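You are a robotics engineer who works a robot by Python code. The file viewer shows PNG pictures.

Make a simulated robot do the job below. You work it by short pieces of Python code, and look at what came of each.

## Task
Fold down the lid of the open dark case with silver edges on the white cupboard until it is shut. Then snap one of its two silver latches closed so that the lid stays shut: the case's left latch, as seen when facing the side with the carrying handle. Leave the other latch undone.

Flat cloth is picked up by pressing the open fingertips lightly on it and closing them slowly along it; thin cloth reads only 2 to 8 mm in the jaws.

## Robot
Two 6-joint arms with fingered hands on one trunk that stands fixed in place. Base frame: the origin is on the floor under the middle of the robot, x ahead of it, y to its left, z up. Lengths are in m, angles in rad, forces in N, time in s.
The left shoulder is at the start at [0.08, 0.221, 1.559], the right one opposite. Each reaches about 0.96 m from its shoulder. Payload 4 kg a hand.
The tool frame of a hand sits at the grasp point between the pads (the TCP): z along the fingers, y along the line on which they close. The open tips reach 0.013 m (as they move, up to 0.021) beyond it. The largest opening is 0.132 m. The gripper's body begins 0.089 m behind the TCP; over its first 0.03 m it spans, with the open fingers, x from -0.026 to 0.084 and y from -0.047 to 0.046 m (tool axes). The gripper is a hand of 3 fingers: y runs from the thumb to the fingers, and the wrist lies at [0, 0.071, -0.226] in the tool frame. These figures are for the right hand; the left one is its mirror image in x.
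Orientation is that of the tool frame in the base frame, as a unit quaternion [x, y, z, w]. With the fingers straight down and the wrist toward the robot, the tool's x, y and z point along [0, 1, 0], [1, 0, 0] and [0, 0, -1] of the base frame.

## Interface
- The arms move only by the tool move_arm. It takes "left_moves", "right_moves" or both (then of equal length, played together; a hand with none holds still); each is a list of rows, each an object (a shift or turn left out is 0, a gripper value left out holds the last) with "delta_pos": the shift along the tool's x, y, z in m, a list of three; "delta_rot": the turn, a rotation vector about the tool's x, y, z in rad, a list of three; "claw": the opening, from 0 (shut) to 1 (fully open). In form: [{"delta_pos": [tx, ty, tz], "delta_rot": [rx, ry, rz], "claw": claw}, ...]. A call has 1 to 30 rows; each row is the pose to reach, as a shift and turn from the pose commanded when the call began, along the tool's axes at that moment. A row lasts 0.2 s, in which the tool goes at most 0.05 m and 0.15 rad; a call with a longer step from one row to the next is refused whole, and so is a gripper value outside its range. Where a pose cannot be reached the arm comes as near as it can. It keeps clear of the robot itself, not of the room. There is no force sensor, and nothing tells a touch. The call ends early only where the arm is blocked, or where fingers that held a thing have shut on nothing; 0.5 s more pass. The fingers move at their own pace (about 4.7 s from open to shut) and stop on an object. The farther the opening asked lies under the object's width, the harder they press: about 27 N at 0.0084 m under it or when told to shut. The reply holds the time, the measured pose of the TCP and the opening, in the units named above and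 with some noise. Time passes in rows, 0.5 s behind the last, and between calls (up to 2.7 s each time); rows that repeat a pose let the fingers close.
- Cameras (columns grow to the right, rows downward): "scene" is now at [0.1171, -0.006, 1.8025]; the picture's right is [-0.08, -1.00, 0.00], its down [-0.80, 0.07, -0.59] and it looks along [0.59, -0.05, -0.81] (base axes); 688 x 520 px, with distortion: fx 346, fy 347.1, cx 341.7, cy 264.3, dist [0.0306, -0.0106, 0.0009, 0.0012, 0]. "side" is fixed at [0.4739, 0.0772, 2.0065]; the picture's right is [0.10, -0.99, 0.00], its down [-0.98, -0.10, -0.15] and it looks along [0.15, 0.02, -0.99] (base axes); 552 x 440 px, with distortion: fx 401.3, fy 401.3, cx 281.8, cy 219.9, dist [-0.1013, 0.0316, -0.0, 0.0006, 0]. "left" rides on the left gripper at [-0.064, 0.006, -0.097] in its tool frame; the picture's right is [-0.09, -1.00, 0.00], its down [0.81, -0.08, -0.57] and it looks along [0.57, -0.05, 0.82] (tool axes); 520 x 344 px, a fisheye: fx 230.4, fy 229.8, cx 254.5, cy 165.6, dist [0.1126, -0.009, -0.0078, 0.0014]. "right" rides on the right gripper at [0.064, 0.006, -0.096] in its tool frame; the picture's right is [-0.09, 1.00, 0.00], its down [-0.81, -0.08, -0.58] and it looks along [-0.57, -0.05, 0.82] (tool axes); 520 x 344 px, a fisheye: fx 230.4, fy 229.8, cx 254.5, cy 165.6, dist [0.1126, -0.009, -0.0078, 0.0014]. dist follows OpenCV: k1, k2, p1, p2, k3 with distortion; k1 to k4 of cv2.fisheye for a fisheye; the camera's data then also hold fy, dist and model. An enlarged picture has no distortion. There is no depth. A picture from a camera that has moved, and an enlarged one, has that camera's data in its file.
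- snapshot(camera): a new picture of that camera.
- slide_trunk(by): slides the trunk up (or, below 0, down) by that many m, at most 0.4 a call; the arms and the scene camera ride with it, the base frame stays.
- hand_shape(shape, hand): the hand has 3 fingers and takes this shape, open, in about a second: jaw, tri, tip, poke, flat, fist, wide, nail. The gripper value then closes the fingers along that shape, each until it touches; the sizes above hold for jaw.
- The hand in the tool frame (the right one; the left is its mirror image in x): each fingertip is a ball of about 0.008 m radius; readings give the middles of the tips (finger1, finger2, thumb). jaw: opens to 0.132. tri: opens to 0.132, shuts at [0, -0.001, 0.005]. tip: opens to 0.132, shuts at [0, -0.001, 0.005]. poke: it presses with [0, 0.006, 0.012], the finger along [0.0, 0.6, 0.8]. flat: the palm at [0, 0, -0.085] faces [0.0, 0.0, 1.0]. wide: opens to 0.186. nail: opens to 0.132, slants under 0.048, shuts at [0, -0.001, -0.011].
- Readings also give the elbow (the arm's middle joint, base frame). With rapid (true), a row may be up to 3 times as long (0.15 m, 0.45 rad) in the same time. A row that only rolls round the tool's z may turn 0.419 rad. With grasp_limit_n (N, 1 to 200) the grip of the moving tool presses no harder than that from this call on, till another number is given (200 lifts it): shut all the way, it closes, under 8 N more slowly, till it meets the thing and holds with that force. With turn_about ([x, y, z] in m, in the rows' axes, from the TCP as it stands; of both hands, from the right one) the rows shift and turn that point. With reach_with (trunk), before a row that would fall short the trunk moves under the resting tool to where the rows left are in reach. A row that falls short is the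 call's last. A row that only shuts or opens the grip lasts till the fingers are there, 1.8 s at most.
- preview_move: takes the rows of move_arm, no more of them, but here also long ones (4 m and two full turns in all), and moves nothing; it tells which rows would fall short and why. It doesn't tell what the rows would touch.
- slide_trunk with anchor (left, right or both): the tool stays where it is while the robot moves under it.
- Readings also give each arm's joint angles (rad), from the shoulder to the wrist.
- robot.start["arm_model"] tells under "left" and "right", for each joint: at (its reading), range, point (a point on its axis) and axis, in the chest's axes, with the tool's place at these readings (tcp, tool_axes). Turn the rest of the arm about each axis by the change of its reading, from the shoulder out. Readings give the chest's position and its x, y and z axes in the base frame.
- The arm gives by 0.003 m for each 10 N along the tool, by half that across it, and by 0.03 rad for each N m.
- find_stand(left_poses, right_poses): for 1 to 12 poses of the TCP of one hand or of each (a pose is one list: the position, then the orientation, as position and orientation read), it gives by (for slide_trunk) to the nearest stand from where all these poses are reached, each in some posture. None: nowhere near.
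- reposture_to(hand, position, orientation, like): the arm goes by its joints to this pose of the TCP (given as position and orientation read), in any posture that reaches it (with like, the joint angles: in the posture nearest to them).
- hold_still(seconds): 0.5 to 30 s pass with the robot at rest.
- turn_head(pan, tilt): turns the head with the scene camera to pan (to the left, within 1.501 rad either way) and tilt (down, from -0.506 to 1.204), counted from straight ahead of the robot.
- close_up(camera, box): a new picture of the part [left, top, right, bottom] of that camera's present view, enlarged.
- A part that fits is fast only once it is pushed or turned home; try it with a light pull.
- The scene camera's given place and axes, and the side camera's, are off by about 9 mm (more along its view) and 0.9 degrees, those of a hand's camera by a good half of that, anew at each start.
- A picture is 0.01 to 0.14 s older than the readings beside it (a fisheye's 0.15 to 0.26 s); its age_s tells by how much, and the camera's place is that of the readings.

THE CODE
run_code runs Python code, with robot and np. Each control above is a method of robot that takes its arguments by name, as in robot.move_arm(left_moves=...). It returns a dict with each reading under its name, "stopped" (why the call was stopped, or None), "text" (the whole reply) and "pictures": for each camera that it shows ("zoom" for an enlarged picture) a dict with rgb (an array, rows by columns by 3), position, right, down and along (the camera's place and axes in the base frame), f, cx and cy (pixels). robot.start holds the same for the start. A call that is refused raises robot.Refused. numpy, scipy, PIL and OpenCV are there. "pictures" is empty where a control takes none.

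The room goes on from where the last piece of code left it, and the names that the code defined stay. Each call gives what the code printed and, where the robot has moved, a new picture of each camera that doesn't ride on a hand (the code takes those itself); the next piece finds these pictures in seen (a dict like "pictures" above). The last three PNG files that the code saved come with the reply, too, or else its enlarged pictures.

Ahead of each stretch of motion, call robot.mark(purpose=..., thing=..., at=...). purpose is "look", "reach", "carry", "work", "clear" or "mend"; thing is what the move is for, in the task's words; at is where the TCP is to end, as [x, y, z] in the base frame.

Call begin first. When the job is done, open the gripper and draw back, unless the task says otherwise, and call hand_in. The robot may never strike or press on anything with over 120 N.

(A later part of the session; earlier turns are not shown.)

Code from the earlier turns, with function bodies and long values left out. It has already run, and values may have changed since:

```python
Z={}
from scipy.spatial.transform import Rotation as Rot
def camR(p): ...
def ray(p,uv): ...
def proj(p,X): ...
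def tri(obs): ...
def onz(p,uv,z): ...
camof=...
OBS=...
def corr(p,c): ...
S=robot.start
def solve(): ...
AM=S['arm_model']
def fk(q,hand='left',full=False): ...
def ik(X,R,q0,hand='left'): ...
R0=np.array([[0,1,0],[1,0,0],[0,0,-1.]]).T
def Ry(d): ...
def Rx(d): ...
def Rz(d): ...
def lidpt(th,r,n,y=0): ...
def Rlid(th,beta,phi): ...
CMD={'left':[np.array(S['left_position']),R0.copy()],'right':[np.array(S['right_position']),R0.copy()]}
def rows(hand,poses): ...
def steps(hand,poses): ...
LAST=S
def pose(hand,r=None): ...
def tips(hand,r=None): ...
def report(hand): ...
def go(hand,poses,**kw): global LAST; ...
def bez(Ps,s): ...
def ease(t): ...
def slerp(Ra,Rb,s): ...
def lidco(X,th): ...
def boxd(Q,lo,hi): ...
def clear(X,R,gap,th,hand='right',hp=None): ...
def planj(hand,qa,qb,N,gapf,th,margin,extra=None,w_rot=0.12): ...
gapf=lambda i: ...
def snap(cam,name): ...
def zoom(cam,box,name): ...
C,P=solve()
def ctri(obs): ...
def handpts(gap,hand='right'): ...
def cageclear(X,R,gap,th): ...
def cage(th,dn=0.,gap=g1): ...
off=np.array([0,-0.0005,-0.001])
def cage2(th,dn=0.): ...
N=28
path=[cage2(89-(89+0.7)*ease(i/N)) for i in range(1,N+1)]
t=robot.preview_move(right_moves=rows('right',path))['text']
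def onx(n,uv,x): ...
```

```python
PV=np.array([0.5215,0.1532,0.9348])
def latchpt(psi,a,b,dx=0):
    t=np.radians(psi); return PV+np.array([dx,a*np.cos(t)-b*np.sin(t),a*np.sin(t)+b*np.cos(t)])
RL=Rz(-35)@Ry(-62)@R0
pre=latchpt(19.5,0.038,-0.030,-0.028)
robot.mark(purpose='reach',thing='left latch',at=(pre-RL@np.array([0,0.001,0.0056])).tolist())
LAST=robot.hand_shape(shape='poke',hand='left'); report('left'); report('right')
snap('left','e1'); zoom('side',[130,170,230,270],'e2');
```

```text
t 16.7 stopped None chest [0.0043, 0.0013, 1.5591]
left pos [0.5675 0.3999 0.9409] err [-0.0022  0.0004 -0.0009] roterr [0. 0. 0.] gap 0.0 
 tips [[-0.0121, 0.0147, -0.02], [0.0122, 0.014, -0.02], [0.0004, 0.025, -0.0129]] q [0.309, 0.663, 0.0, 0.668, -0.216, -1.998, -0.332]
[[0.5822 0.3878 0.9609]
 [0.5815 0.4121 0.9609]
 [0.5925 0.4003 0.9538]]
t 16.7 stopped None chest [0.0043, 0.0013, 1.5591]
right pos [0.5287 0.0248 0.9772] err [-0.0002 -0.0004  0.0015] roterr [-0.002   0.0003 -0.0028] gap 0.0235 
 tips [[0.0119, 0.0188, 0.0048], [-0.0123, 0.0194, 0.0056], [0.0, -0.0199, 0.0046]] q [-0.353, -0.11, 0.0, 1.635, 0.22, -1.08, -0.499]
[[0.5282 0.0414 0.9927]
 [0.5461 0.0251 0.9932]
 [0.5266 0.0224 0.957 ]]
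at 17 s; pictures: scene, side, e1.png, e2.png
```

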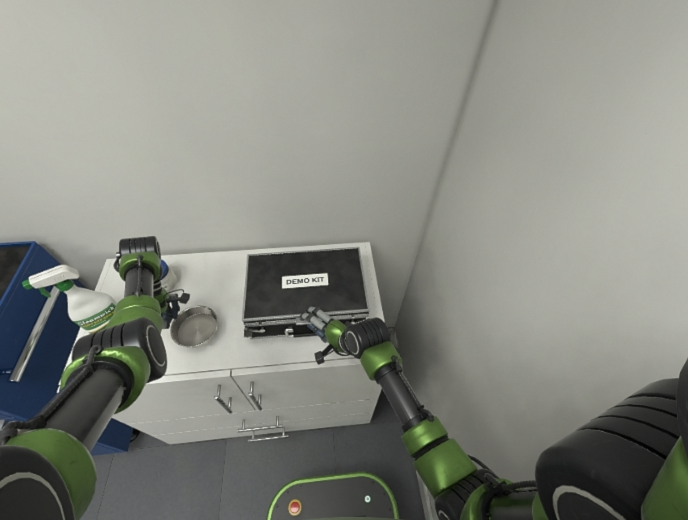

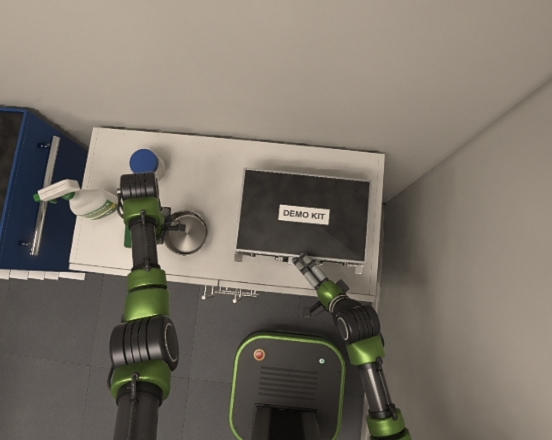

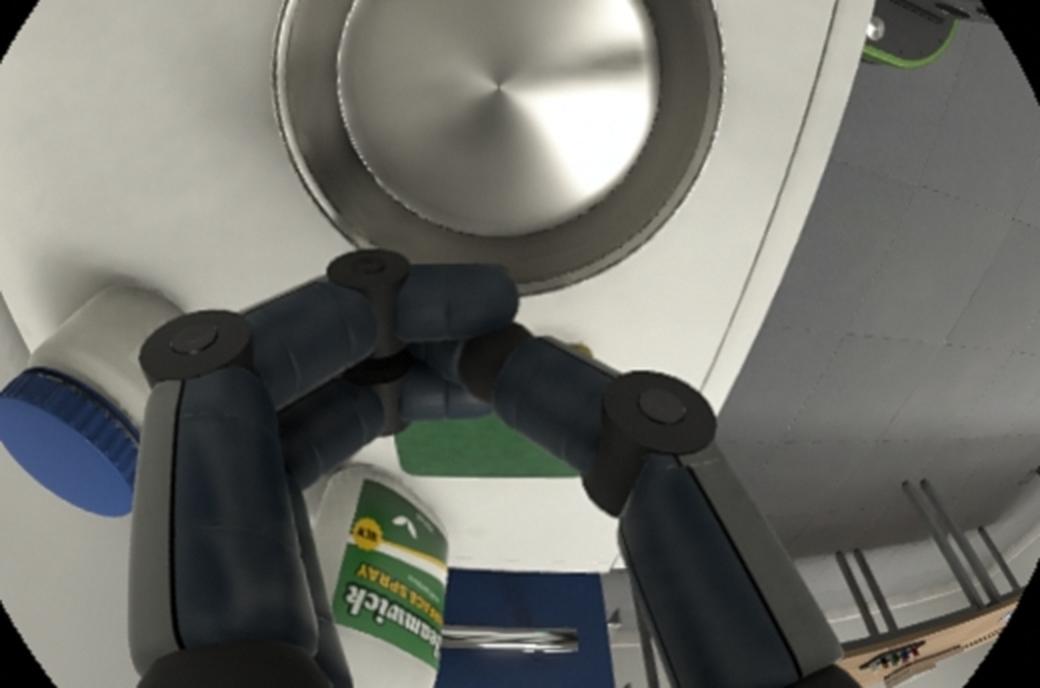

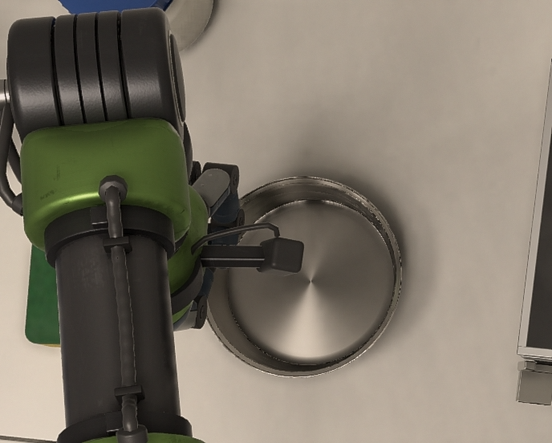

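```python
def cyl(W,c,r,z):
    d=np.c_[np.hypot(W[:,0]-c[0],W[:,1]-c[1])-r,W[:,2]-z]; return np.linalg.norm(np.maximum(d,0),axis=1)+np.minimum(d.max(1),0)
print('bowl rim',ctri([('z14',(393,300)),('z15',(482,280))]),'spray',ctri([('z14',(128,186)),('z15',(110,105))]))
extra=lambda W,rr:[cyl(W,(0.580,0.355),0.067,0.903)-rr,cyl(W,(0.63,0.59),0.06,1.13)-rr,cyl(W,(0.74,0.48),0.045,0.97)-rr]
tipL=np.array([0,0.001,0.0056])
XL=pre-RL@tipL
qa,_=ik(CMD['left'][0],R0,AM['left']['at']); qb,e=ik(XL,RL,[0.2,0,0,1.6,-0.2,-1.2,-0.3]); print(qa,qb,e)
N=20
Q=planj('left',qa,qb,N,lambda i:0.01,0,lambda s:0.008+0.022*min(1,(1-s)*6),extra)
path=[fk(q,'left') for q in Q]; path=[(X,Rot.from_matrix(R).as_matrix()) for X,R in path]
for q,p in zip(Q,path):
    hp=handpts(0.01,'left'); W=p[0]+hp[:,:3]@p[1].T
    print(p[0],np.round(q,2),{k:v[0] for k,v in clear(p[0],p[1],0.01,0,'left').items() if k in('lid','base','top')},[round(float(d.min()),3) for d in extra(W,hp[:,3])])
print(steps('left',path))
print(robot.preview_move(left_moves=rows('left',path))['text'])
```

```text
bowl rim (array([0.5808, 0.3544, 0.8946]), [0.0012, 0.0012]) spray (array([0.6478, 0.5772, 1.0971]), [0.0003, 0.0003])
[ 0.309   0.6886  0.      0.6171 -0.214  -1.9716 -0.3244] [ 0.2741 -0.2268  0.      1.6256  0.3207 -1.1676 -0.9772] 1.808941687741355e-11
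[0.5719 0.3987 0.9423] [ 0.31  0.68  0.    0.64 -0.21 -1.97 -0.34] {'lid': 0.1237, 'base': 0.1402, 'top': 0.0677} [0.027, 0.074, 0.083]
[0.5774 0.3963 0.9439] [ 0.31  0.65  0.    0.7  -0.21 -1.97 -0.37] {'lid': 0.1237, 'base': 0.1406, 'top': 0.0687} [0.028, 0.075, 0.082]
[0.5835 0.3924 0.9463] [ 0.31  0.61  0.    0.8  -0.21 -1.96 -0.42] {'lid': 0.1237, 'base': 0.1412, 'top': 0.0704} [0.029, 0.076, 0.082]
[0.5875 0.3873 0.9493] [ 0.31  0.55  0.    0.91 -0.2  -1.94 -0.48] {'lid': 0.1237, 'base': 0.1418, 'top': 0.0726} [0.032, 0.079, 0.087]
[0.5871 0.3812 0.9522] [ 0.32  0.48  0.    1.04 -0.18 -1.92 -0.55] {'lid': 0.1234, 'base': 0.1419, 'top': 0.0746} [0.034, 0.084, 0.095]
[0.5813 0.3741 0.9545] [ 0.33  0.4   0.    1.17 -0.15 -1.9  -0.61] {'lid': 0.1223, 'base': 0.1409, 'top': 0.0759} [0.035, 0.092, 0.108]
[0.5705 0.3659 0.9557] [ 0.35  0.32  0.    1.29 -0.12 -1.86 -0.67] {'lid': 0.1223, 'base': 0.1401, 'top': 0.0762} [0.035, 0.103, 0.124]
[0.5561 0.3561 0.9557] [ 0.37  0.23  0.    1.41 -0.07 -1.82 -0.73] {'lid': 0.1247, 'base': 0.1334, 'top': 0.0754} [0.034, 0.118, 0.143]
[0.54   0.3447 0.9545] [ 0.39  0.14  0.    1.5  -0.02 -1.77 -0.77] {'lid': 0.1199, 'base': 0.1223, 'top': 0.0735} [0.033, 0.137, 0.165]
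[0.5241 0.3314 0.9525] [ 0.41  0.06  0.    1.57  0.04 -1.71 -0.81] {'lid': 0.1075, 'base': 0.1094, 'top': 0.0693} [0.03, 0.157, 0.186]
[0.51   0.3166 0.9498] [ 0.43 -0.01  0.    1.63  0.1  -1.65 -0.84] {'lid': 0.0955, 'base': 0.0967, 'top': 0.0643} [0.031, 0.179, 0.207]
[0.4989 0.3008 0.9465] [ 0.43 -0.08  0.    1.66  0.16 -1.58 -0.87] {'lid': 0.0848, 'base': 0.0848, 'top': 0.0589} [0.038, 0.199, 0.227]
[0.4909 0.2846 0.9427] [ 0.43 -0.13  0.    1.68  0.21 -1.51 -0.89] {'lid': 0.0751, 'base': 0.0739, 'top': 0.0534} [0.047, 0.216, 0.244]
[0.4862 0.2684 0.9385] [ 0.42 -0.17  0.    1.69  0.25 -1.43 -0.91] {'lid': 0.0661, 'base': 0.0638, 'top': 0.0477} [0.054, 0.232, 0.259]
[0.4841 0.2525 0.9341] [ 0.39 -0.19  0.    1.68  0.28 -1.36 -0.92] {'lid': 0.0579, 'base': 0.0546, 'top': 0.0422} [0.062, 0.244, 0.271]
[0.4841 0.2374 0.9299] [ 0.36 -0.21  0.    1.67  0.3  -1.3  -0.94] {'lid': 0.0515, 'base': 0.0471, 'top': 0.037} [0.071, 0.254, 0.283]
[0.4854 0.2238 0.9262] [ 0.33 -0.22  0.    1.65  0.31 -1.25 -0.95] {'lid': 0.0444, 'base': 0.0396, 'top': 0.0315} [0.08, 0.262, 0.292]
[0.4871 0.2126 0.9234] [ 0.3  -0.23  0.    1.64  0.32 -1.2  -0.97] {'lid': 0.0374, 'base': 0.0316, 'top': 0.0273} [0.088, 0.268, 0.3]
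[0.4885 0.2049 0.9216] [ 0.28 -0.23  0.    1.63  0.32 -1.18 -0.97] {'lid': 0.0335, 'base': 0.0271, 'top': 0.0247} [0.094, 0.272, 0.302]
[0.4891 0.2021 0.921 ] [ 0.27 -0.23  0.    1.63  0.32 -1.17 -0.98] {'lid': 0.0324, 'base': 0.0258, 'top': 0.0239} [0.096, 0.274, 0.302]
(np.float64(0.02080737459220102), 0.09879504137740441)
every row is in reach
left fingertips at the last pose, as now bent (base frame): [[0.47, 0.198, 0.944], [0.484, 0.217, 0.944], [0.487, 0.201, 0.951]]
at 17 s; pictures: scene, side
```

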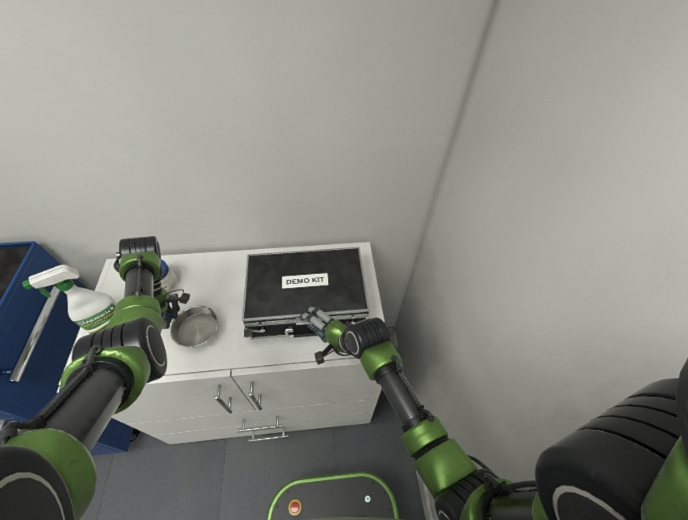

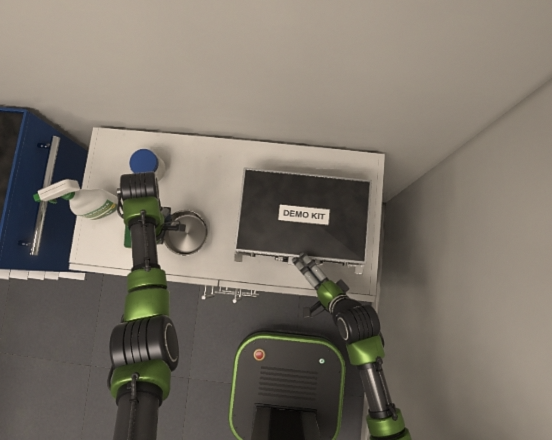

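```python
robot.mark(purpose='reach',thing='left latch',at=path[-1][0].tolist())
go('left',path); report('right'); F1=LAST
snap('left','f1'); zoom('scene',[205,305,285,365],'f2'); zoom('side',[200,235,275,295],'f3');
```

```text
t 22.0 stopped None chest [0.003, -0.0005, 1.5594]
left pos [0.4857 0.2014 0.9224] err [-0.0034 -0.0007  0.0014] roterr [-0.0057 -0.0015 -0.0056] gap 0.0 
 tips [[-0.0119, 0.016, -0.0245], [0.0125, 0.0157, -0.0252], [0.0, 0.0264, -0.0186]] q [0.278, -0.239, 0.0, 1.644, 0.326, -1.175, -0.981]
[[0.4673 0.2    0.948 ]
 [0.4807 0.2203 0.948 ]
 [0.4824 0.2039 0.9544]]
t 22.0 stopped None chest [0.003, -0.0005, 1.5594]
right pos [0.5287 0.0244 0.9772] err [-0.0002 -0.0008  0.0015] roterr [-0.0018  0.0038 -0.0001] gap 0.0235 
 tips [[0.0119, 0.0188, 0.0048], [-0.0123, 0.0194, 0.0056], [0.0, -0.0199, 0.0046]] q [-0.353, -0.106, 0.0, 1.63, 0.22, -1.08, -0.501]
[[0.5282 0.041  0.9927]
 [0.5461 0.0247 0.9932]
 [0.5266 0.022  0.957 ]]
at 22 s; pictures: scene, side, f1.png, f2.png, f3.png
```

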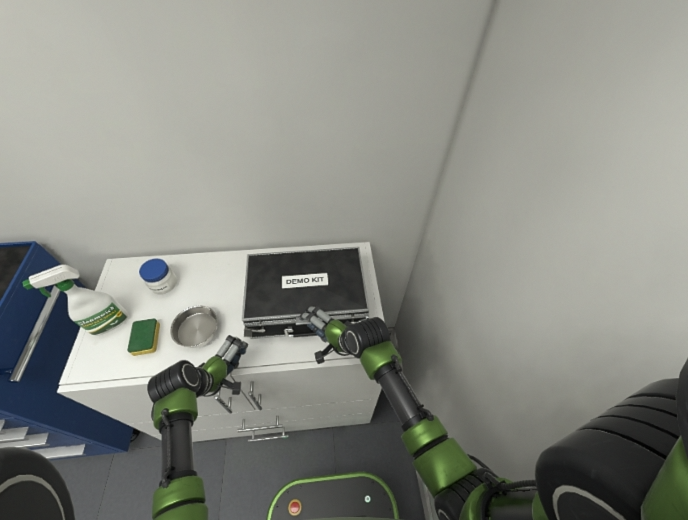

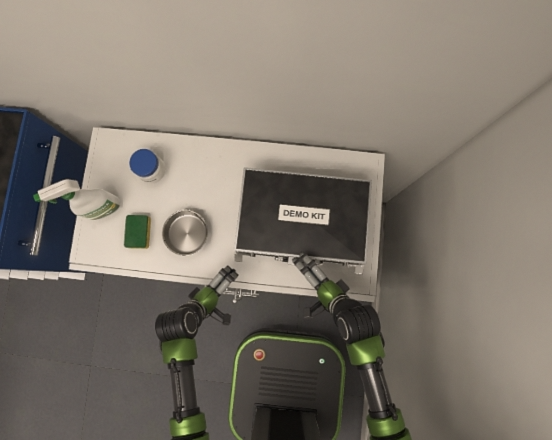

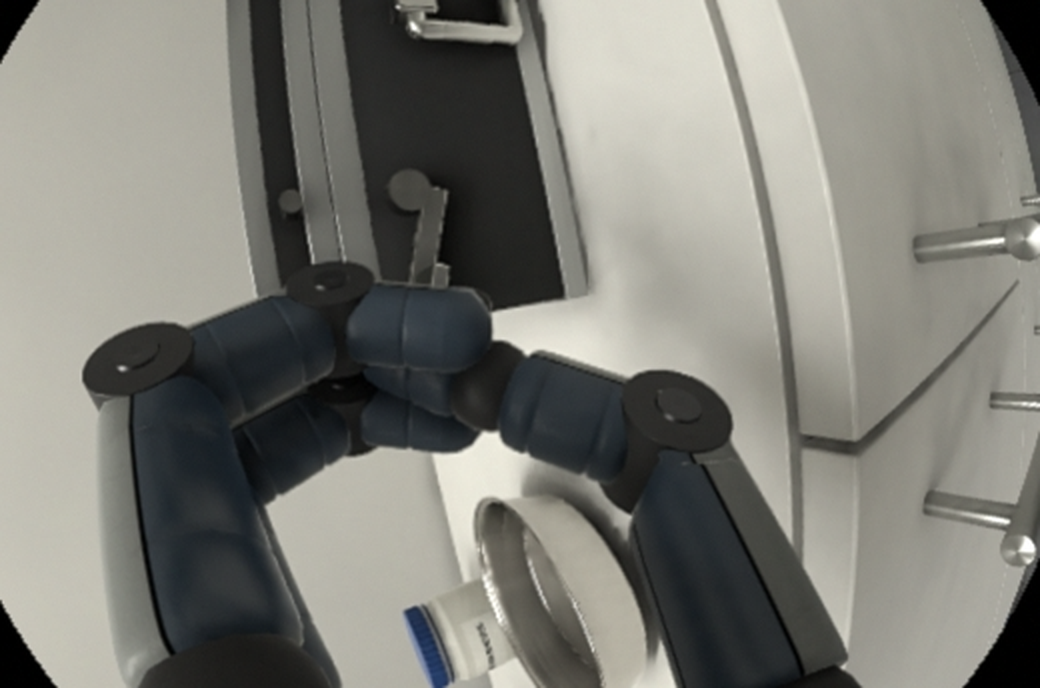

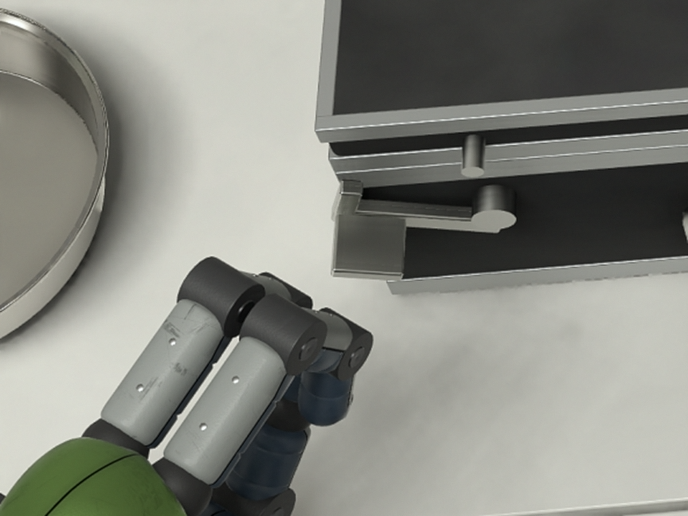

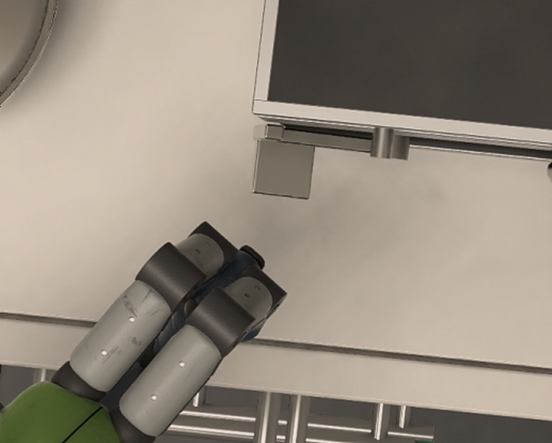

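```python
robot.mark(purpose='mend',thing='left latch',at=CMD['left'][0].tolist())
go('left',[(CMD['left'][0],CMD['left'][1],1.0)]); print(LAST['text'])
snap('left','g1');
```

```text
t 22.2 stopped None chest [0.003, -0.0005, 1.5594]
left pos [0.4855 0.2014 0.9224] err [-0.0036 -0.0007  0.0014] roterr [-0.0057 -0.0015 -0.0056] gap 0.0 
 tips [[-0.0119, 0.016, -0.0245], [0.0125, 0.0157, -0.0252], [0.0, 0.0264, -0.0186]] q [0.278, -0.241, 0.0, 1.644, 0.326, -1.175, -0.981]
[[0.4671 0.2    0.948 ]
 [0.4805 0.2203 0.948 ]
 [0.4822 0.2039 0.9544]]
clock: 22.2
left_position: [0.4855, 0.2014, 0.9224]
left_orientation: [0.76, 0.394, 0.236, 0.46]
left_finger_gap: 0.0
left_shape: poke
left_fingertips: [[-0.0119, 0.016, -0.0245], [0.0125, 0.0157, -0.0252], [0.0, 0.0264, -0.0186]]
left_joint angles: [0.278, -0.241, 0.0, 1.644, 0.326, -1.175, -0.981]
left_elbow: [0.0287, 0.2071, 1.1855]
right_position: [0.5286, 0.0244, 0.9772]
right_orientation: [0.313, 0.768, 0.516, 0.215]
right_finger_gap: 0.0235
right_shape: jaw
right_fingertips: [[0.0119, 0.0188, 0.0048], [-0.0123, 0.0194, 0.0056], [0.0, -0.0199, 0.0046]]
right_joint angles: [-0.353, -0.106, 0.0, 1.63, 0.22, -1.08, -0.501]
right_elbow: [0.0774, -0.2217, 1.1825]
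left joints allow a turn about the tool's z of: [1.396, -4.538]
trunk travel left (down, up): [-0.811, 0.029]
chest position: [0.003, -0.0005, 1.5594]
chest axes: [[1.0, 0.0, -0.0013], [0.0, 1.0, -0.0003], [0.0013, 0.0003, 1.0]]
head pan, tilt: [-0.084, 0.937]
at 22 s; pictures: scene, side, g1.png
```

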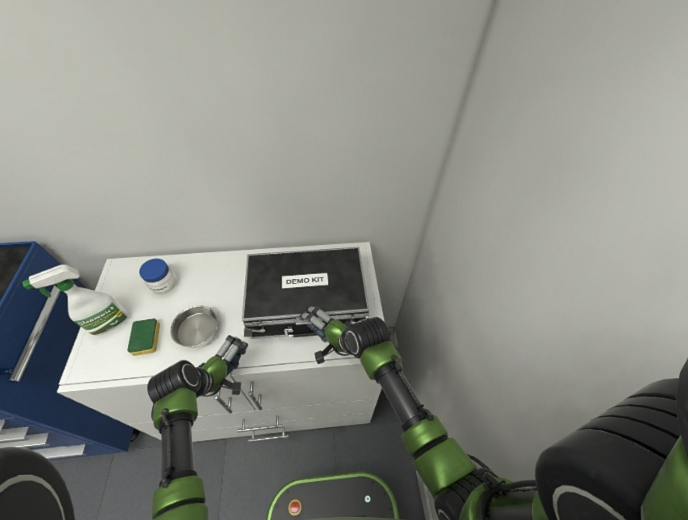

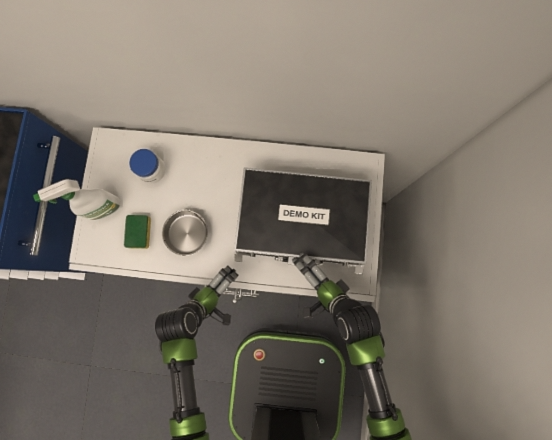

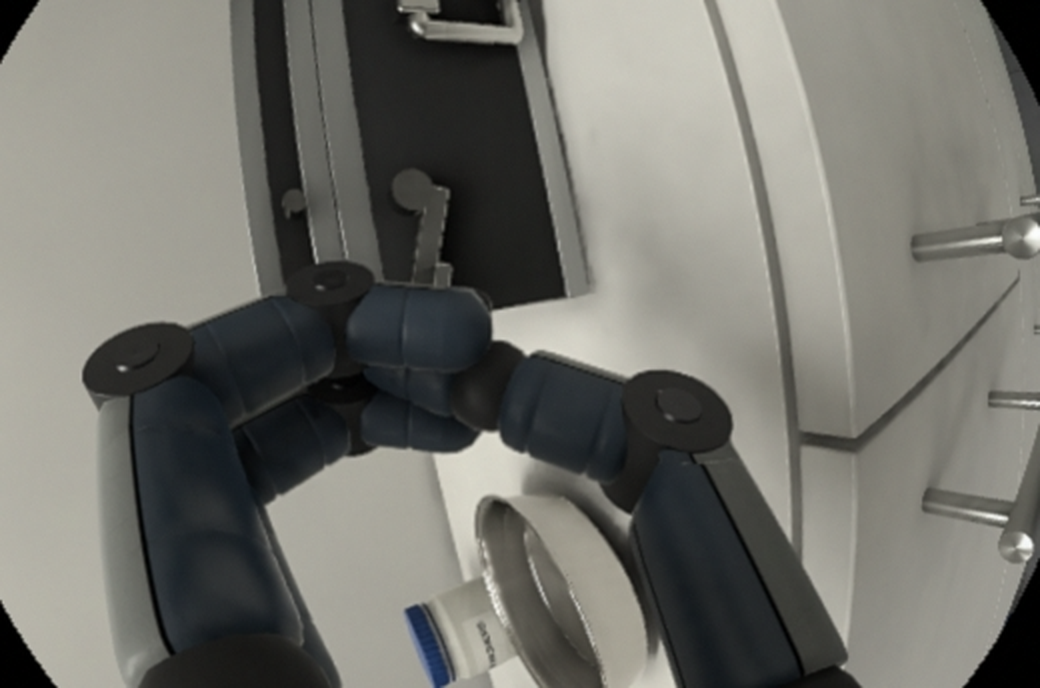

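```python
zoom('left',[110,50,310,170],'g2')
TL=tips('left',S)
OBS['lf1']=[('l0',(117.8,121.3))]; OBS['lf2']=[('l0',(128.3,158.8))]; OBS['lth']=[('l0',(394.8,163.3))]
p=corr(Z['g2'],C['left']); print(proj(p,[[0.5305,0.1532,0.9348],[0.529,0.154,0.9714]]))
print(proj(corr(Z['l0'],C['left']),TL))
for k in ['lf1','lf2','lth']: OBS.pop(k)
def Rzt(R,d): return R@Rz(d)
gL=0.045; thL=np.array([0,-(gL/2+0.0088),0.0043])
def latchclear(X,R,gap,psi):
    hp=handpts(gap,'left'); hp[36:54,1]-=0.0008; W=X+hp[:,:3]@R.T; r=hp[:,3]; t=np.radians(psi); d=W-PV
    L=np.c_[W[:,0],d[:,1]*np.cos(t)+d[:,2]*np.sin(t),-d[:,1]*np.sin(t)+d[:,2]*np.cos(t)]
    plate=boxd(L,[.5134,.026,-.012],[.533,.048,-.008])-r
    arm=np.minimum(boxd(L,[.5325,-.005,-.013],[.538,.048,-.006]),boxd(L,[.5325,.041,-.013],[.538,.048,.007]))-r
    case=boxd(W,[.5394,-.141,.86],[.76,.2,.9865])-r
    pin=np.minimum(boxd(W,[.529,.150,.967],[.54,.158,.975]),boxd(W,[.5305,.146,.927],[.54,.161,.942]))-r
    top=boxd(W,[.44,-.2,0],[.875,.69,.863])-r; bowl=cyl(W,(0.580,0.355),0.067,0.9)-r
    hr=handpts(0.023); Xr,Rr=pose('right'); WR=Xr+hr[:,:3]@Rr.T
    oth=np.linalg.norm(W[:,None]-WR[None],axis=2)-r[:,None]-hr[None,:,3]
    return {k:round(float(v)*1000,1) for k,v in dict(tip=plate[36],link=plate[38:54].min(),fing=plate[:36].min(),arm=arm.min(),case=case.min(),pin=pin.min(),top=top.min(),bowl=bowl.min(),other=oth.min()).items()}
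for roll in (45,55):
    R2=Rzt(RL,roll); print(roll,R2.T)
    for psi in [19.5,40,60,80,90]:
        X=latchpt(psi,0.039,-0.020,-0.001)-R2@thL; q,e=ik(X,R2,LAST['left_joint angles'])
        print(psi,X,np.round(q,2),latchclear(X,R2,gL,psi))
```

```text
[[257.219  232.7166]
 [115.0806 241.8858]]
[[118.4591 121.847 ]
 [126.0926 160.7331]
 [390.2236 164.7096]]
45 [[ 0.6775  0.3888  0.6243]
 [-0.1336 -0.7696  0.6243]
 [ 0.7233 -0.5064 -0.4695]]
19.5 [0.5132 0.1747 0.9505] [ 0.05 -0.29  0.    1.71 -0.11 -0.72 -1.13] {'tip': 0.1, 'link': 1.5, 'fing': 36.3, 'arm': 5.8, 'case': 10.8, 'pin': 0.5, 'top': 57.3, 'bowl': 79.3, 'other': 93.8}
40 [0.5132 0.174  0.9661] [ 0.05 -0.3   0.    1.77 -0.11 -0.77 -1.13] {'tip': 0.0, 'link': 3.8, 'fing': 38.8, 'arm': 5.8, 'case': 10.8, 'pin': 9.7, 'top': 72.9, 'bowl': 87.4, 'other': 90.6}
60 [0.5132 0.1681 0.9801] [ 0.03 -0.31  0.    1.82 -0.12 -0.81 -1.1 ] {'tip': -0.0, 'link': 5.5, 'fing': 41.1, 'arm': 5.7, 'case': 10.8, 'pin': 22.9, 'top': 87.0, 'bowl': 99.5, 'other': 83.6}
80 [0.5132 0.1578 0.9913] [-0.01 -0.32  0.    1.85 -0.15 -0.84 -1.06] {'tip': -0.1, 'link': 6.4, 'fing': 39.5, 'arm': 5.7, 'case': 10.8, 'pin': 15.1, 'top': 98.1, 'bowl': 113.0, 'other': 73.8}
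90 [0.5132 0.1513 0.9954] [-0.04 -0.32  0.    1.87 -0.17 -0.86 -1.03] {'tip': -0.1, 'link': 6.6, 'fing': 38.8, 'arm': 5.7, 'case': 10.8, 'pin': 9.3, 'top': 102.2, 'bowl': 119.7, 'other': 68.0}
55 [[ 0.644   0.2493  0.7233]
 [-0.2493 -0.8255  0.5064]
 [ 0.7233 -0.5064 -0.4695]]
19.5 [0.5096 0.173  0.9468] [ 0.03 -0.32  0.    1.69 -0.22 -0.58 -1.16] {'tip': 0.1, 'link': 1.1, 'fing': 35.9, 'arm': 5.8, 'case': 10.8, 'pin': 8.1, 'top': 57.9, 'bowl': 78.2, 'other': 94.0}
40 [0.5096 0.1723 0.9624] [ 0.03 -0.33  0.    1.75 -0.21 -0.63 -1.17] {'tip': 0.0, 'link': 3.5, 'fing': 37.3, 'arm': 5.8, 'case': 10.8, 'pin': 10.7, 'top': 73.5, 'bowl': 86.9, 'other': 92.0}
60 [0.5096 0.1664 0.9764] [ 0.01 -0.34  0.    1.8  -0.22 -0.67 -1.14] {'tip': -0.0, 'link': 5.4, 'fing': 40.8, 'arm': 5.7, 'case': 10.8, 'pin': 21.5, 'top': 87.5, 'bowl': 99.2, 'other': 84.4}
80 [0.5096 0.156  0.9876] [-0.04 -0.34  0.    1.84 -0.26 -0.71 -1.09] {'tip': -0.1, 'link': 6.6, 'fing': 39.7, 'arm': 5.7, 'case': 10.8, 'pin': 15.1, 'top': 98.6, 'bowl': 112.9, 'other': 73.8}
90 [0.5096 0.1495 0.9917] [-0.06 -0.34  0.    1.85 -0.28 -0.73 -1.06] {'tip': -0.1, 'link': 6.8, 'fing': 39.0, 'arm': 5.7, 'case': 10.8, 'pin': 9.3, 'top': 102.7, 'bowl': 119.6, 'other': 67.8}
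at 22 s; pictures: g2.png
```

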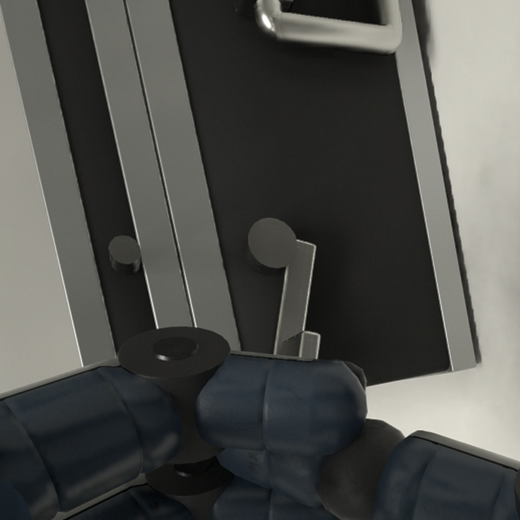

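```python
R2=Rzt(RL,58); offL=np.array([0.0035,0.0007,-0.0014])
Xe=latchpt(19.5,0.039,-0.027,-0.001)-R2@thL; Xp=Xe+[-0.022,0.004,0.0]
print(Xe,Xp,[latchclear(Xp,R2,g,19.5) for g in (0.132,0.08,0.04)])
Xa,Ra=CMD['left']; N=11
path=[(Xa+(Xp+offL-Xa)*ease(i/N),slerp(Ra,R2,ease(i/N))) for i in range(1,N+1)]
print([latchclear(p[0]-offL,p[1],0.0,19.5)['top'] for p in path],steps('left',path))
t=robot.preview_move(left_moves=rows('left',path))['text']; print(t)
if 'every row is in reach' in t:
    robot.mark(purpose='mend',thing='left latch',at=Xp.tolist())
    go('left',path)
    LAST=robot.hand_shape(shape='jaw',hand='left'); report('left'); H1=LAST
    snap('left','h1'); zoom('scene',[195,300,295,375],'h2'); zoom('side',[200,235,275,295],'h3');
```

```text
[0.5085 0.1749 0.939 ] [0.4865 0.1789 0.939 ] [{'tip': 44.7, 'link': 42.9, 'fing': 76.7, 'arm': 48.0, 'case': 40.5, 'pin': 54.2, 'top': 30.9, 'bowl': 59.8, 'other': 76.8}, {'tip': 23.1, 'link': 25.4, 'fing': 52.4, 'arm': 32.7, 'case': 31.9, 'pin': 38.5, 'top': 43.1, 'bowl': 78.5, 'other': 94.3}, {'tip': 13.3, 'link': 16.6, 'fing': 33.4, 'arm': 29.1, 'case': 33.5, 'pin': 32.4, 'top': 52.4, 'bowl': 84.3, 'other': 109.2}]
[24.3, 25.5, 27.7, 30.9, 35.1, 40.2, 45.7, 50.5, 54.0, 56.4, 57.3] (np.float64(0.003810676557824994), 0.13765940260997256)
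every row is in reach
left fingertips at the last pose, as now bent (base frame): [[0.457, 0.175, 0.949], [0.472, 0.18, 0.967], [0.467, 0.165, 0.96]]
t 24.8 stopped None chest [0.0028, -0.0005, 1.5594]
left pos [0.4871 0.1785 0.939 ] err [-0.0029 -0.0011  0.0014] roterr [ 0.0001 -0.0005  0.0013] gap 0.0 
 tips [[-0.0119, 0.016, -0.0245], [0.0125, 0.0157, -0.0252], [0.0, 0.0264, -0.0186]] q [0.054, -0.37, 0.0, 1.703, -0.23, -0.501, -1.196]
[[0.4574 0.175  0.9491]
 [0.4723 0.1807 0.9675]
 [0.4662 0.1658 0.9601]]
t 25.7 stopped None chest [0.0028, -0.0005, 1.5594]
left pos [0.487  0.1786 0.939 ] err [-0.003  -0.001   0.0014] roterr [ 0.0018 -0.0006  0.0021] gap 0.1322 
 tips [[-0.0123, 0.0763, 0.0048], [0.0121, 0.0766, 0.0047], [-0.0008, -0.0747, 0.005]] q [0.056, -0.37, 0.0, 1.703, -0.232, -0.499, -1.194]
[[0.4613 0.1096 0.9631]
 [0.4765 0.1145 0.9816]
 [0.5111 0.2386 0.9012]]
at 26 s; pictures: scene, side, h1.png, h2.png, h3.png
```

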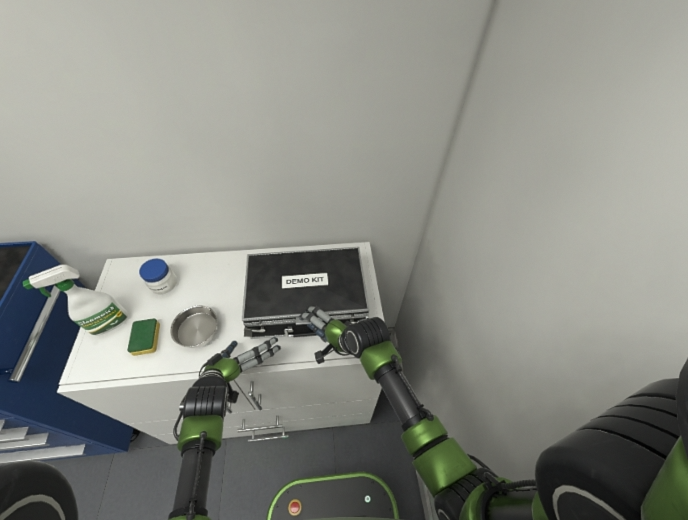

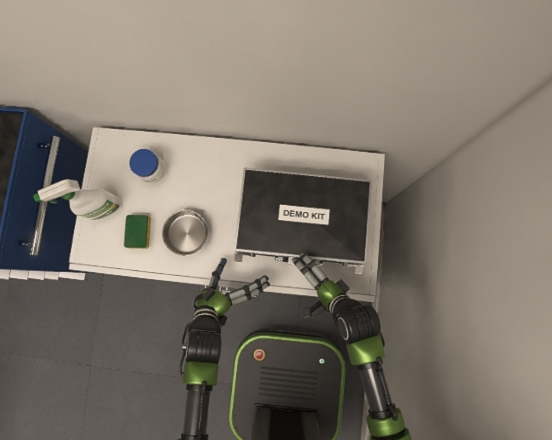

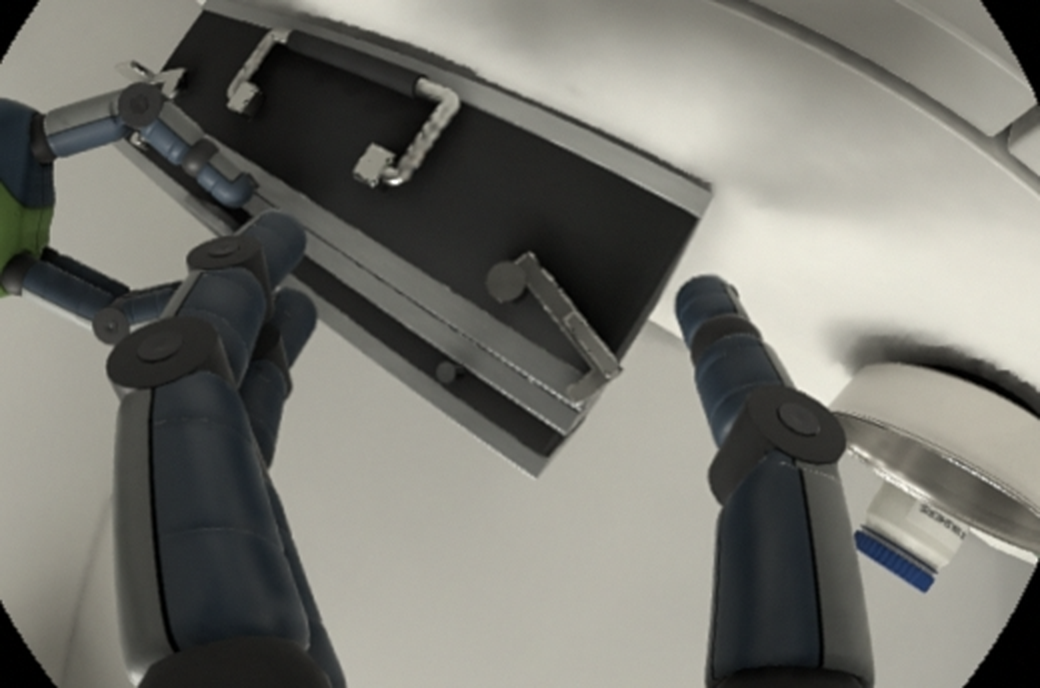

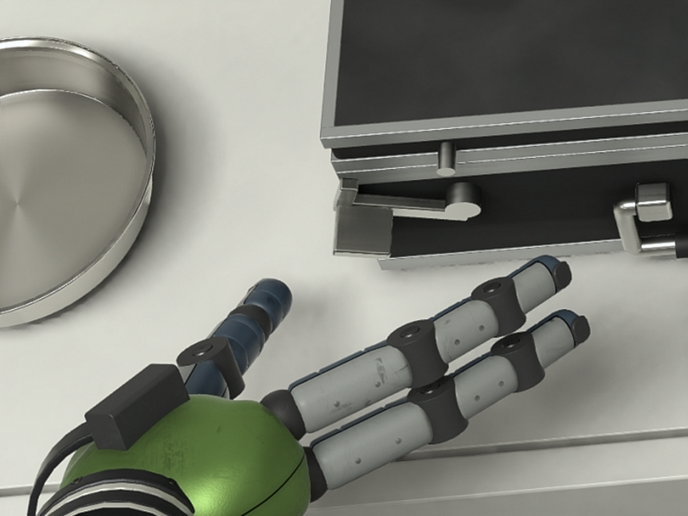

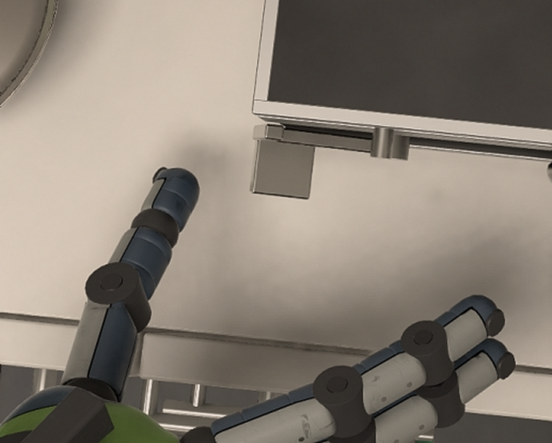

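```python
T=tips('left',H1)
for n,t,o in [('th',T[2],[('h3',(178,188)),('h2',(271,298))]),('f2',T[1],[('h3',(477,317)),('h2',(548,276))])]:
    X,e=ctri(o); print(n,X,X-t,e)
zoom('left',[200,110,340,230],'h4')
p=corr(Z['h4'],C['left']); print(Z['h4']['f'],proj(p,[[0.5305,0.1532,0.9348],[0.529,0.154,0.9714],P['plLo'],P['plLi']]))
print(onx('h1',(253,141),0.5305),onx('h1',(222.5,186),0.529),onx('g2',(272,242),0.5305),onx('g2',(123,249),0.529))
```

```text
th [0.513  0.2336 0.9048] [ 0.0019 -0.005   0.0036] [0.0002, 0.0002]
f2 [0.477  0.1125 0.9832] [ 0.0005 -0.002   0.0017] [0.0006, 0.0006]
820.7 [[174.5658 164.0801]
 [ 77.6769 319.7248]
 [351.156  328.0266]
 [272.5944 230.2981]]
[0.5305 0.1557 0.9311] [0.529  0.1549 0.97  ] [0.5305 0.156  0.9311] [0.529  0.1559 0.97  ]
at 26 s; pictures: h4.png
```

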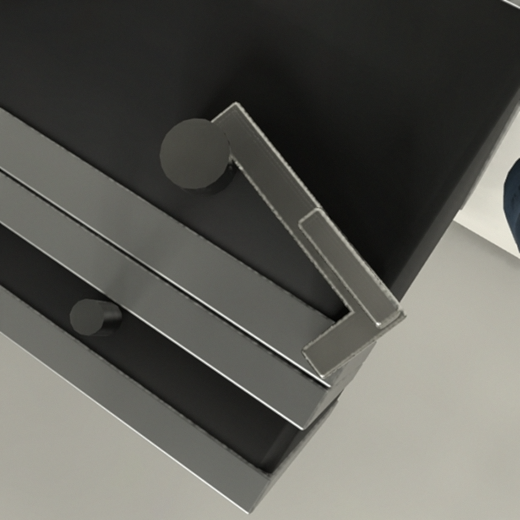

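```python
pv=onx('h4',(195,153),0.5305); pn=onx('h4',(88,317),0.529); print(pv,pn)
a0=onx('h4',(236,102),0.5325); a1=onx('h4',(404,313),0.5325); psi0=np.degrees(np.arctan2(*(a1-a0)[[2,1]])); print('psi',psi0)
def ab(X,psi=psi0,pv=pv):
    d=X-pv; t=np.radians(psi); return np.array([d[1]*np.cos(t)+d[2]*np.sin(t),-d[1]*np.sin(t)+d[2]*np.cos(t)])
print('plate',[ab(onx('h4',u,0.5134)) for u in [(299,222),(318,208),(400,312),(380,328)]])
print('arm',[ab(onx('h4',u,0.5325)) for u in [(236,102),(404,313),(354,313),(302,352),(322,377)]])
PV=np.array([0.5215,0.1555,0.9318])
offL=np.array([0.003,0.001,-0.0014])
Xe=latchpt(psi0,0.038,-0.027,-0.001)-R2@thL
Xa,Ra=CMD['left']; N=16
path=[(Xa+(Xe+offL-Xa)*ease(i/N),R2,gL/0.132) for i in range(1,N+1)]
for i in (3,7,11,15): print(latchclear(path[i][0]-offL,R2,max(gL,0.132-0.028*0.2*(i+1)),psi0))
print(latchclear(Xe,R2,gL-0.01,psi0))
robot.mark(purpose='reach',thing='left latch',at=Xe.tolist())
go('left',path); print(ab(tips('left')[2]))
zoom('left',[200,90,360,230],'i1'); zoom('scene',[222,310,278,352],'i2'); zoom('side',[216,238,266,278],'i3');
```

```text
[0.5305 0.1556 0.9308] [0.529  0.1555 0.9698]
psi 20.067161230135973
plate [array([ 0.027 , -0.0077]), array([ 0.0271, -0.0117]), array([ 0.0492, -0.0116]), array([ 0.0493, -0.0075])]
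arm [array([-0.0037, -0.0127]), array([ 0.0494, -0.0127]), array([ 0.0439, -0.0054]), array([0.0438, 0.007 ]), array([0.0498, 0.0068])]
{'tip': 31.0, 'link': 30.7, 'fing': 68.5, 'arm': 35.4, 'case': 32.3, 'pin': 43.5, 'top': 35.7, 'bowl': 68.1, 'other': 81.8}
{'tip': 21.8, 'link': 21.6, 'fing': 54.8, 'arm': 25.3, 'case': 22.3, 'pin': 30.2, 'top': 40.0, 'bowl': 71.2, 'other': 86.6}
{'tip': 13.9, 'link': 13.9, 'fing': 41.9, 'arm': 16.3, 'case': 13.3, 'pin': 17.8, 'top': 44.2, 'bowl': 72.6, 'other': 93.3}
{'tip': 7.1, 'link': 8.0, 'fing': 31.8, 'arm': 10.4, 'case': 10.8, 'pin': 12.7, 'top': 48.4, 'bowl': 71.2, 'other': 98.9}
{'tip': 3.4, 'link': 5.0, 'fing': 27.0, 'arm': 8.9, 'case': 12.2, 'pin': 12.7, 'top': 50.7, 'bowl': 71.6, 'other': 101.0}
t 30.6 stopped None chest [0.0028, -0.0005, 1.5594]
left pos [0.5102 0.1768 0.9365] err [-0.0013 -0.0006  0.0018] roterr [ 0.001   0.0006 -0.001 ] gap 0.0451 
 tips [[-0.0125, 0.0295, 0.0051], [0.0118, 0.03, 0.0048], [0.0007, -0.0318, 0.0041]] q [0.044, -0.314, 0.0, 1.653, -0.246, -0.508, -1.175]
[[0.4976 0.147  0.9385]
 [0.5126 0.1517 0.9571]
 [0.5226 0.2015 0.9202]]
[ 0.0395 -0.0257]
at 31 s; pictures: scene, side, i1.png, i2.png, i3.png
```

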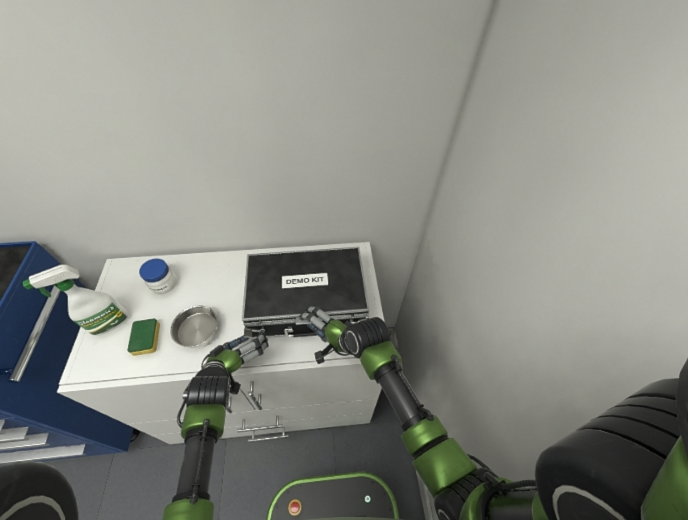

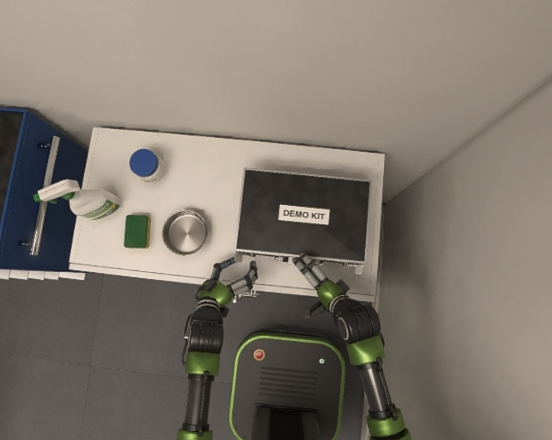

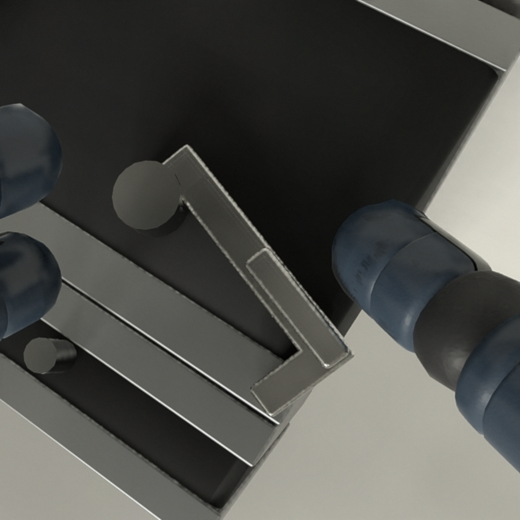

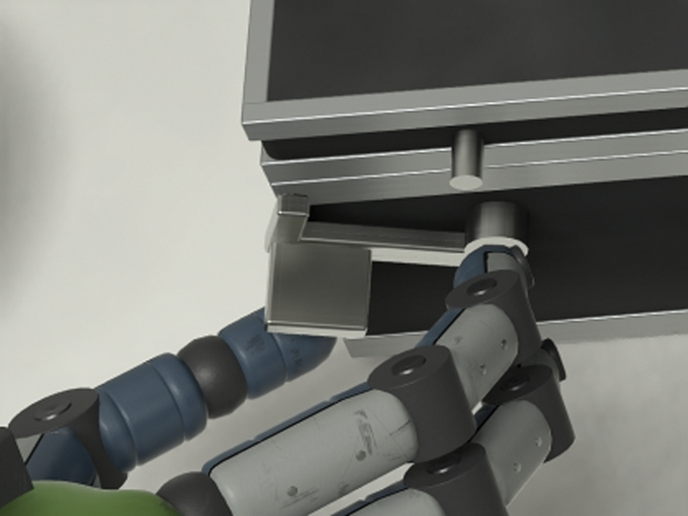

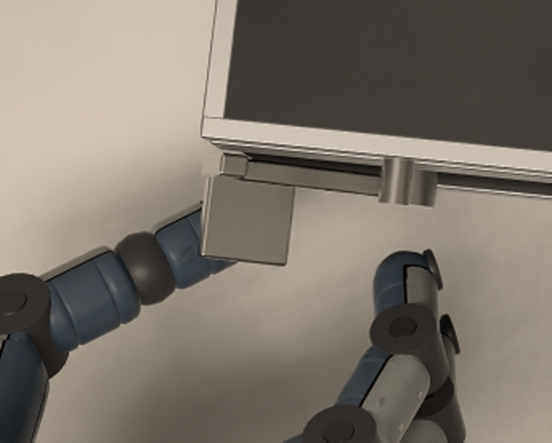

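```python
PV=np.array([0.5215,0.1555,0.931])
th0=tips('left')[2]; Xa=CMD['left'][0].copy(); dT=Xa-th0
N=16; path=[]
d0=th0-latchpt(12,0.038,-0.020)
for i in range(1,N+1):
    s=ease(i/N)
    path.append((latchpt(12+(90.5-12)*s,0.038,-0.020)+d0*max(0,1-s/0.25)+dT,R2))
print(d0,steps('left',path))
robot.mark(purpose='work',thing='left latch',at=path[-1][0].tolist())
go('left',path); print(ab(tips('left')[2],90)); report('right')
zoom('left',[200,60,370,210],'j1'); zoom('scene',[230,305,286,347],'j2'); zoom('side',[216,238,266,278],'j3');
```

```text
[0.0011 0.0047 0.0009] (np.float64(0.0054832167563816986), 0.0)
t 34.5 stopped None chest [0.0028, -0.0003, 1.5594]
left pos [0.5089 0.1507 0.9849] err [-0.0015 -0.0004  0.0012] roterr [ 0.0001 -0.0005  0.0013] gap 0.0462 
 tips [[-0.0125, 0.0295, 0.0051], [0.0118, 0.03, 0.0048], [0.0004, -0.031, 0.0038]] q [-0.066, -0.351, 0.0, 1.831, -0.326, -0.674, -1.059]
[[0.4964 0.1208 0.9869]
 [0.5113 0.1256 1.0055]
 [0.5206 0.1748 0.9689]]
[ 0.0381 -0.0192]
t 34.5 stopped None chest [0.0028, -0.0003, 1.5594]
right pos [0.5286 0.0245 0.9771] err [-0.0003 -0.0007  0.0014] roterr [-0.0018  0.0038 -0.0001] gap 0.0235 
 tips [[0.0119, 0.0188, 0.0048], [-0.0123, 0.0194, 0.0056], [0.0, -0.0199, 0.0046]] q [-0.351, -0.106, 0.0, 1.63, 0.22, -1.08, -0.501]
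[[0.5281 0.0411 0.9926]
 [0.546  0.0248 0.9931]
 [0.5265 0.0221 0.9569]]
at 35 s; pictures: scene, side, j1.png, j2.png, j3.png
```

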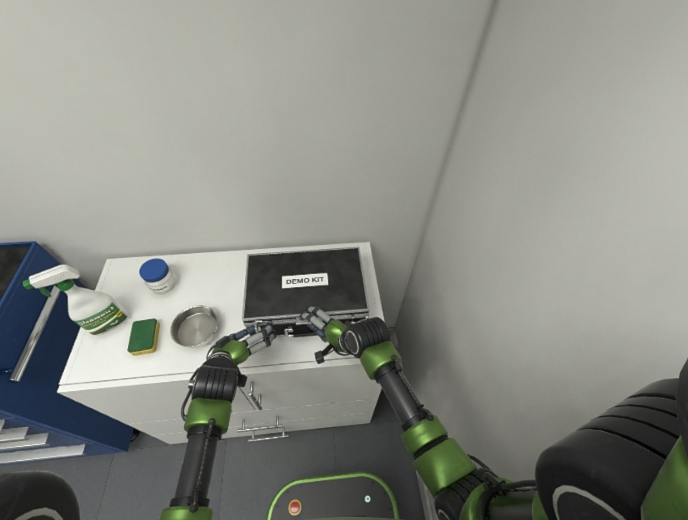

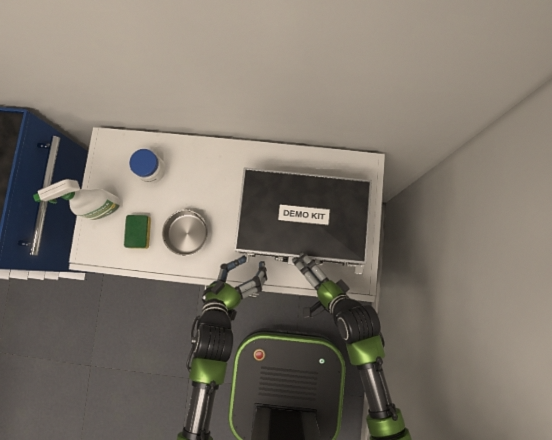

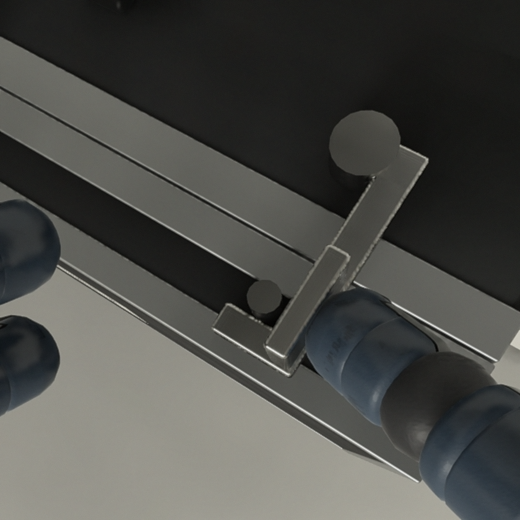

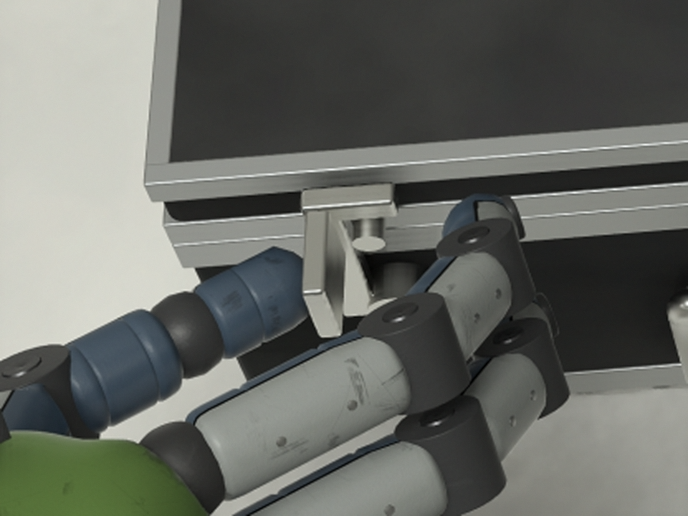

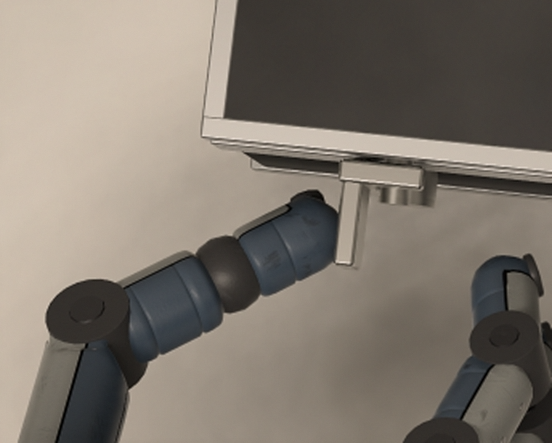

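```python
def ang(n,u0,u1,x):
    a,b=onx(n,u0,x),onx(n,u1,x); return np.degrees(np.arctan2(b[2]-a[2],b[1]-a[1]))
print('arm',ang('j1',(428,159),(290,377),0.5325),'plate',ang('j1',(330,245),(266,345),0.5134),'seam',ang('j1',(0,88),(494,374),0.5395),'pivot-pin',ang('j1',(365,143),(264,297),0.530))
pv=onx('j1',(365,143),0.5305); print(pv,[ab(onx('j1',u,0.5325),90,pv) for u in [(428,159),(290,377),(228,303),(212,329)]],ab(onx('j1',(264,297),0.529),90,pv))
zoom('side',[238,246,258,262],'j4'); zoom('left',[265,125,325,175],'j5');
```

```text
arm 89.78680871424947 plate 90.1450550105719 seam 0.9292970826399085 pivot-pin 90.85258287188456
[0.5305 0.1576 0.9302] [array([-0.0036, -0.0127]), array([ 0.05  , -0.0129]), array([0.0434, 0.0069]), array([0.05  , 0.0068])] [0.0388 0.0003]
at 35 s; pictures: j4.png, j5.png
```

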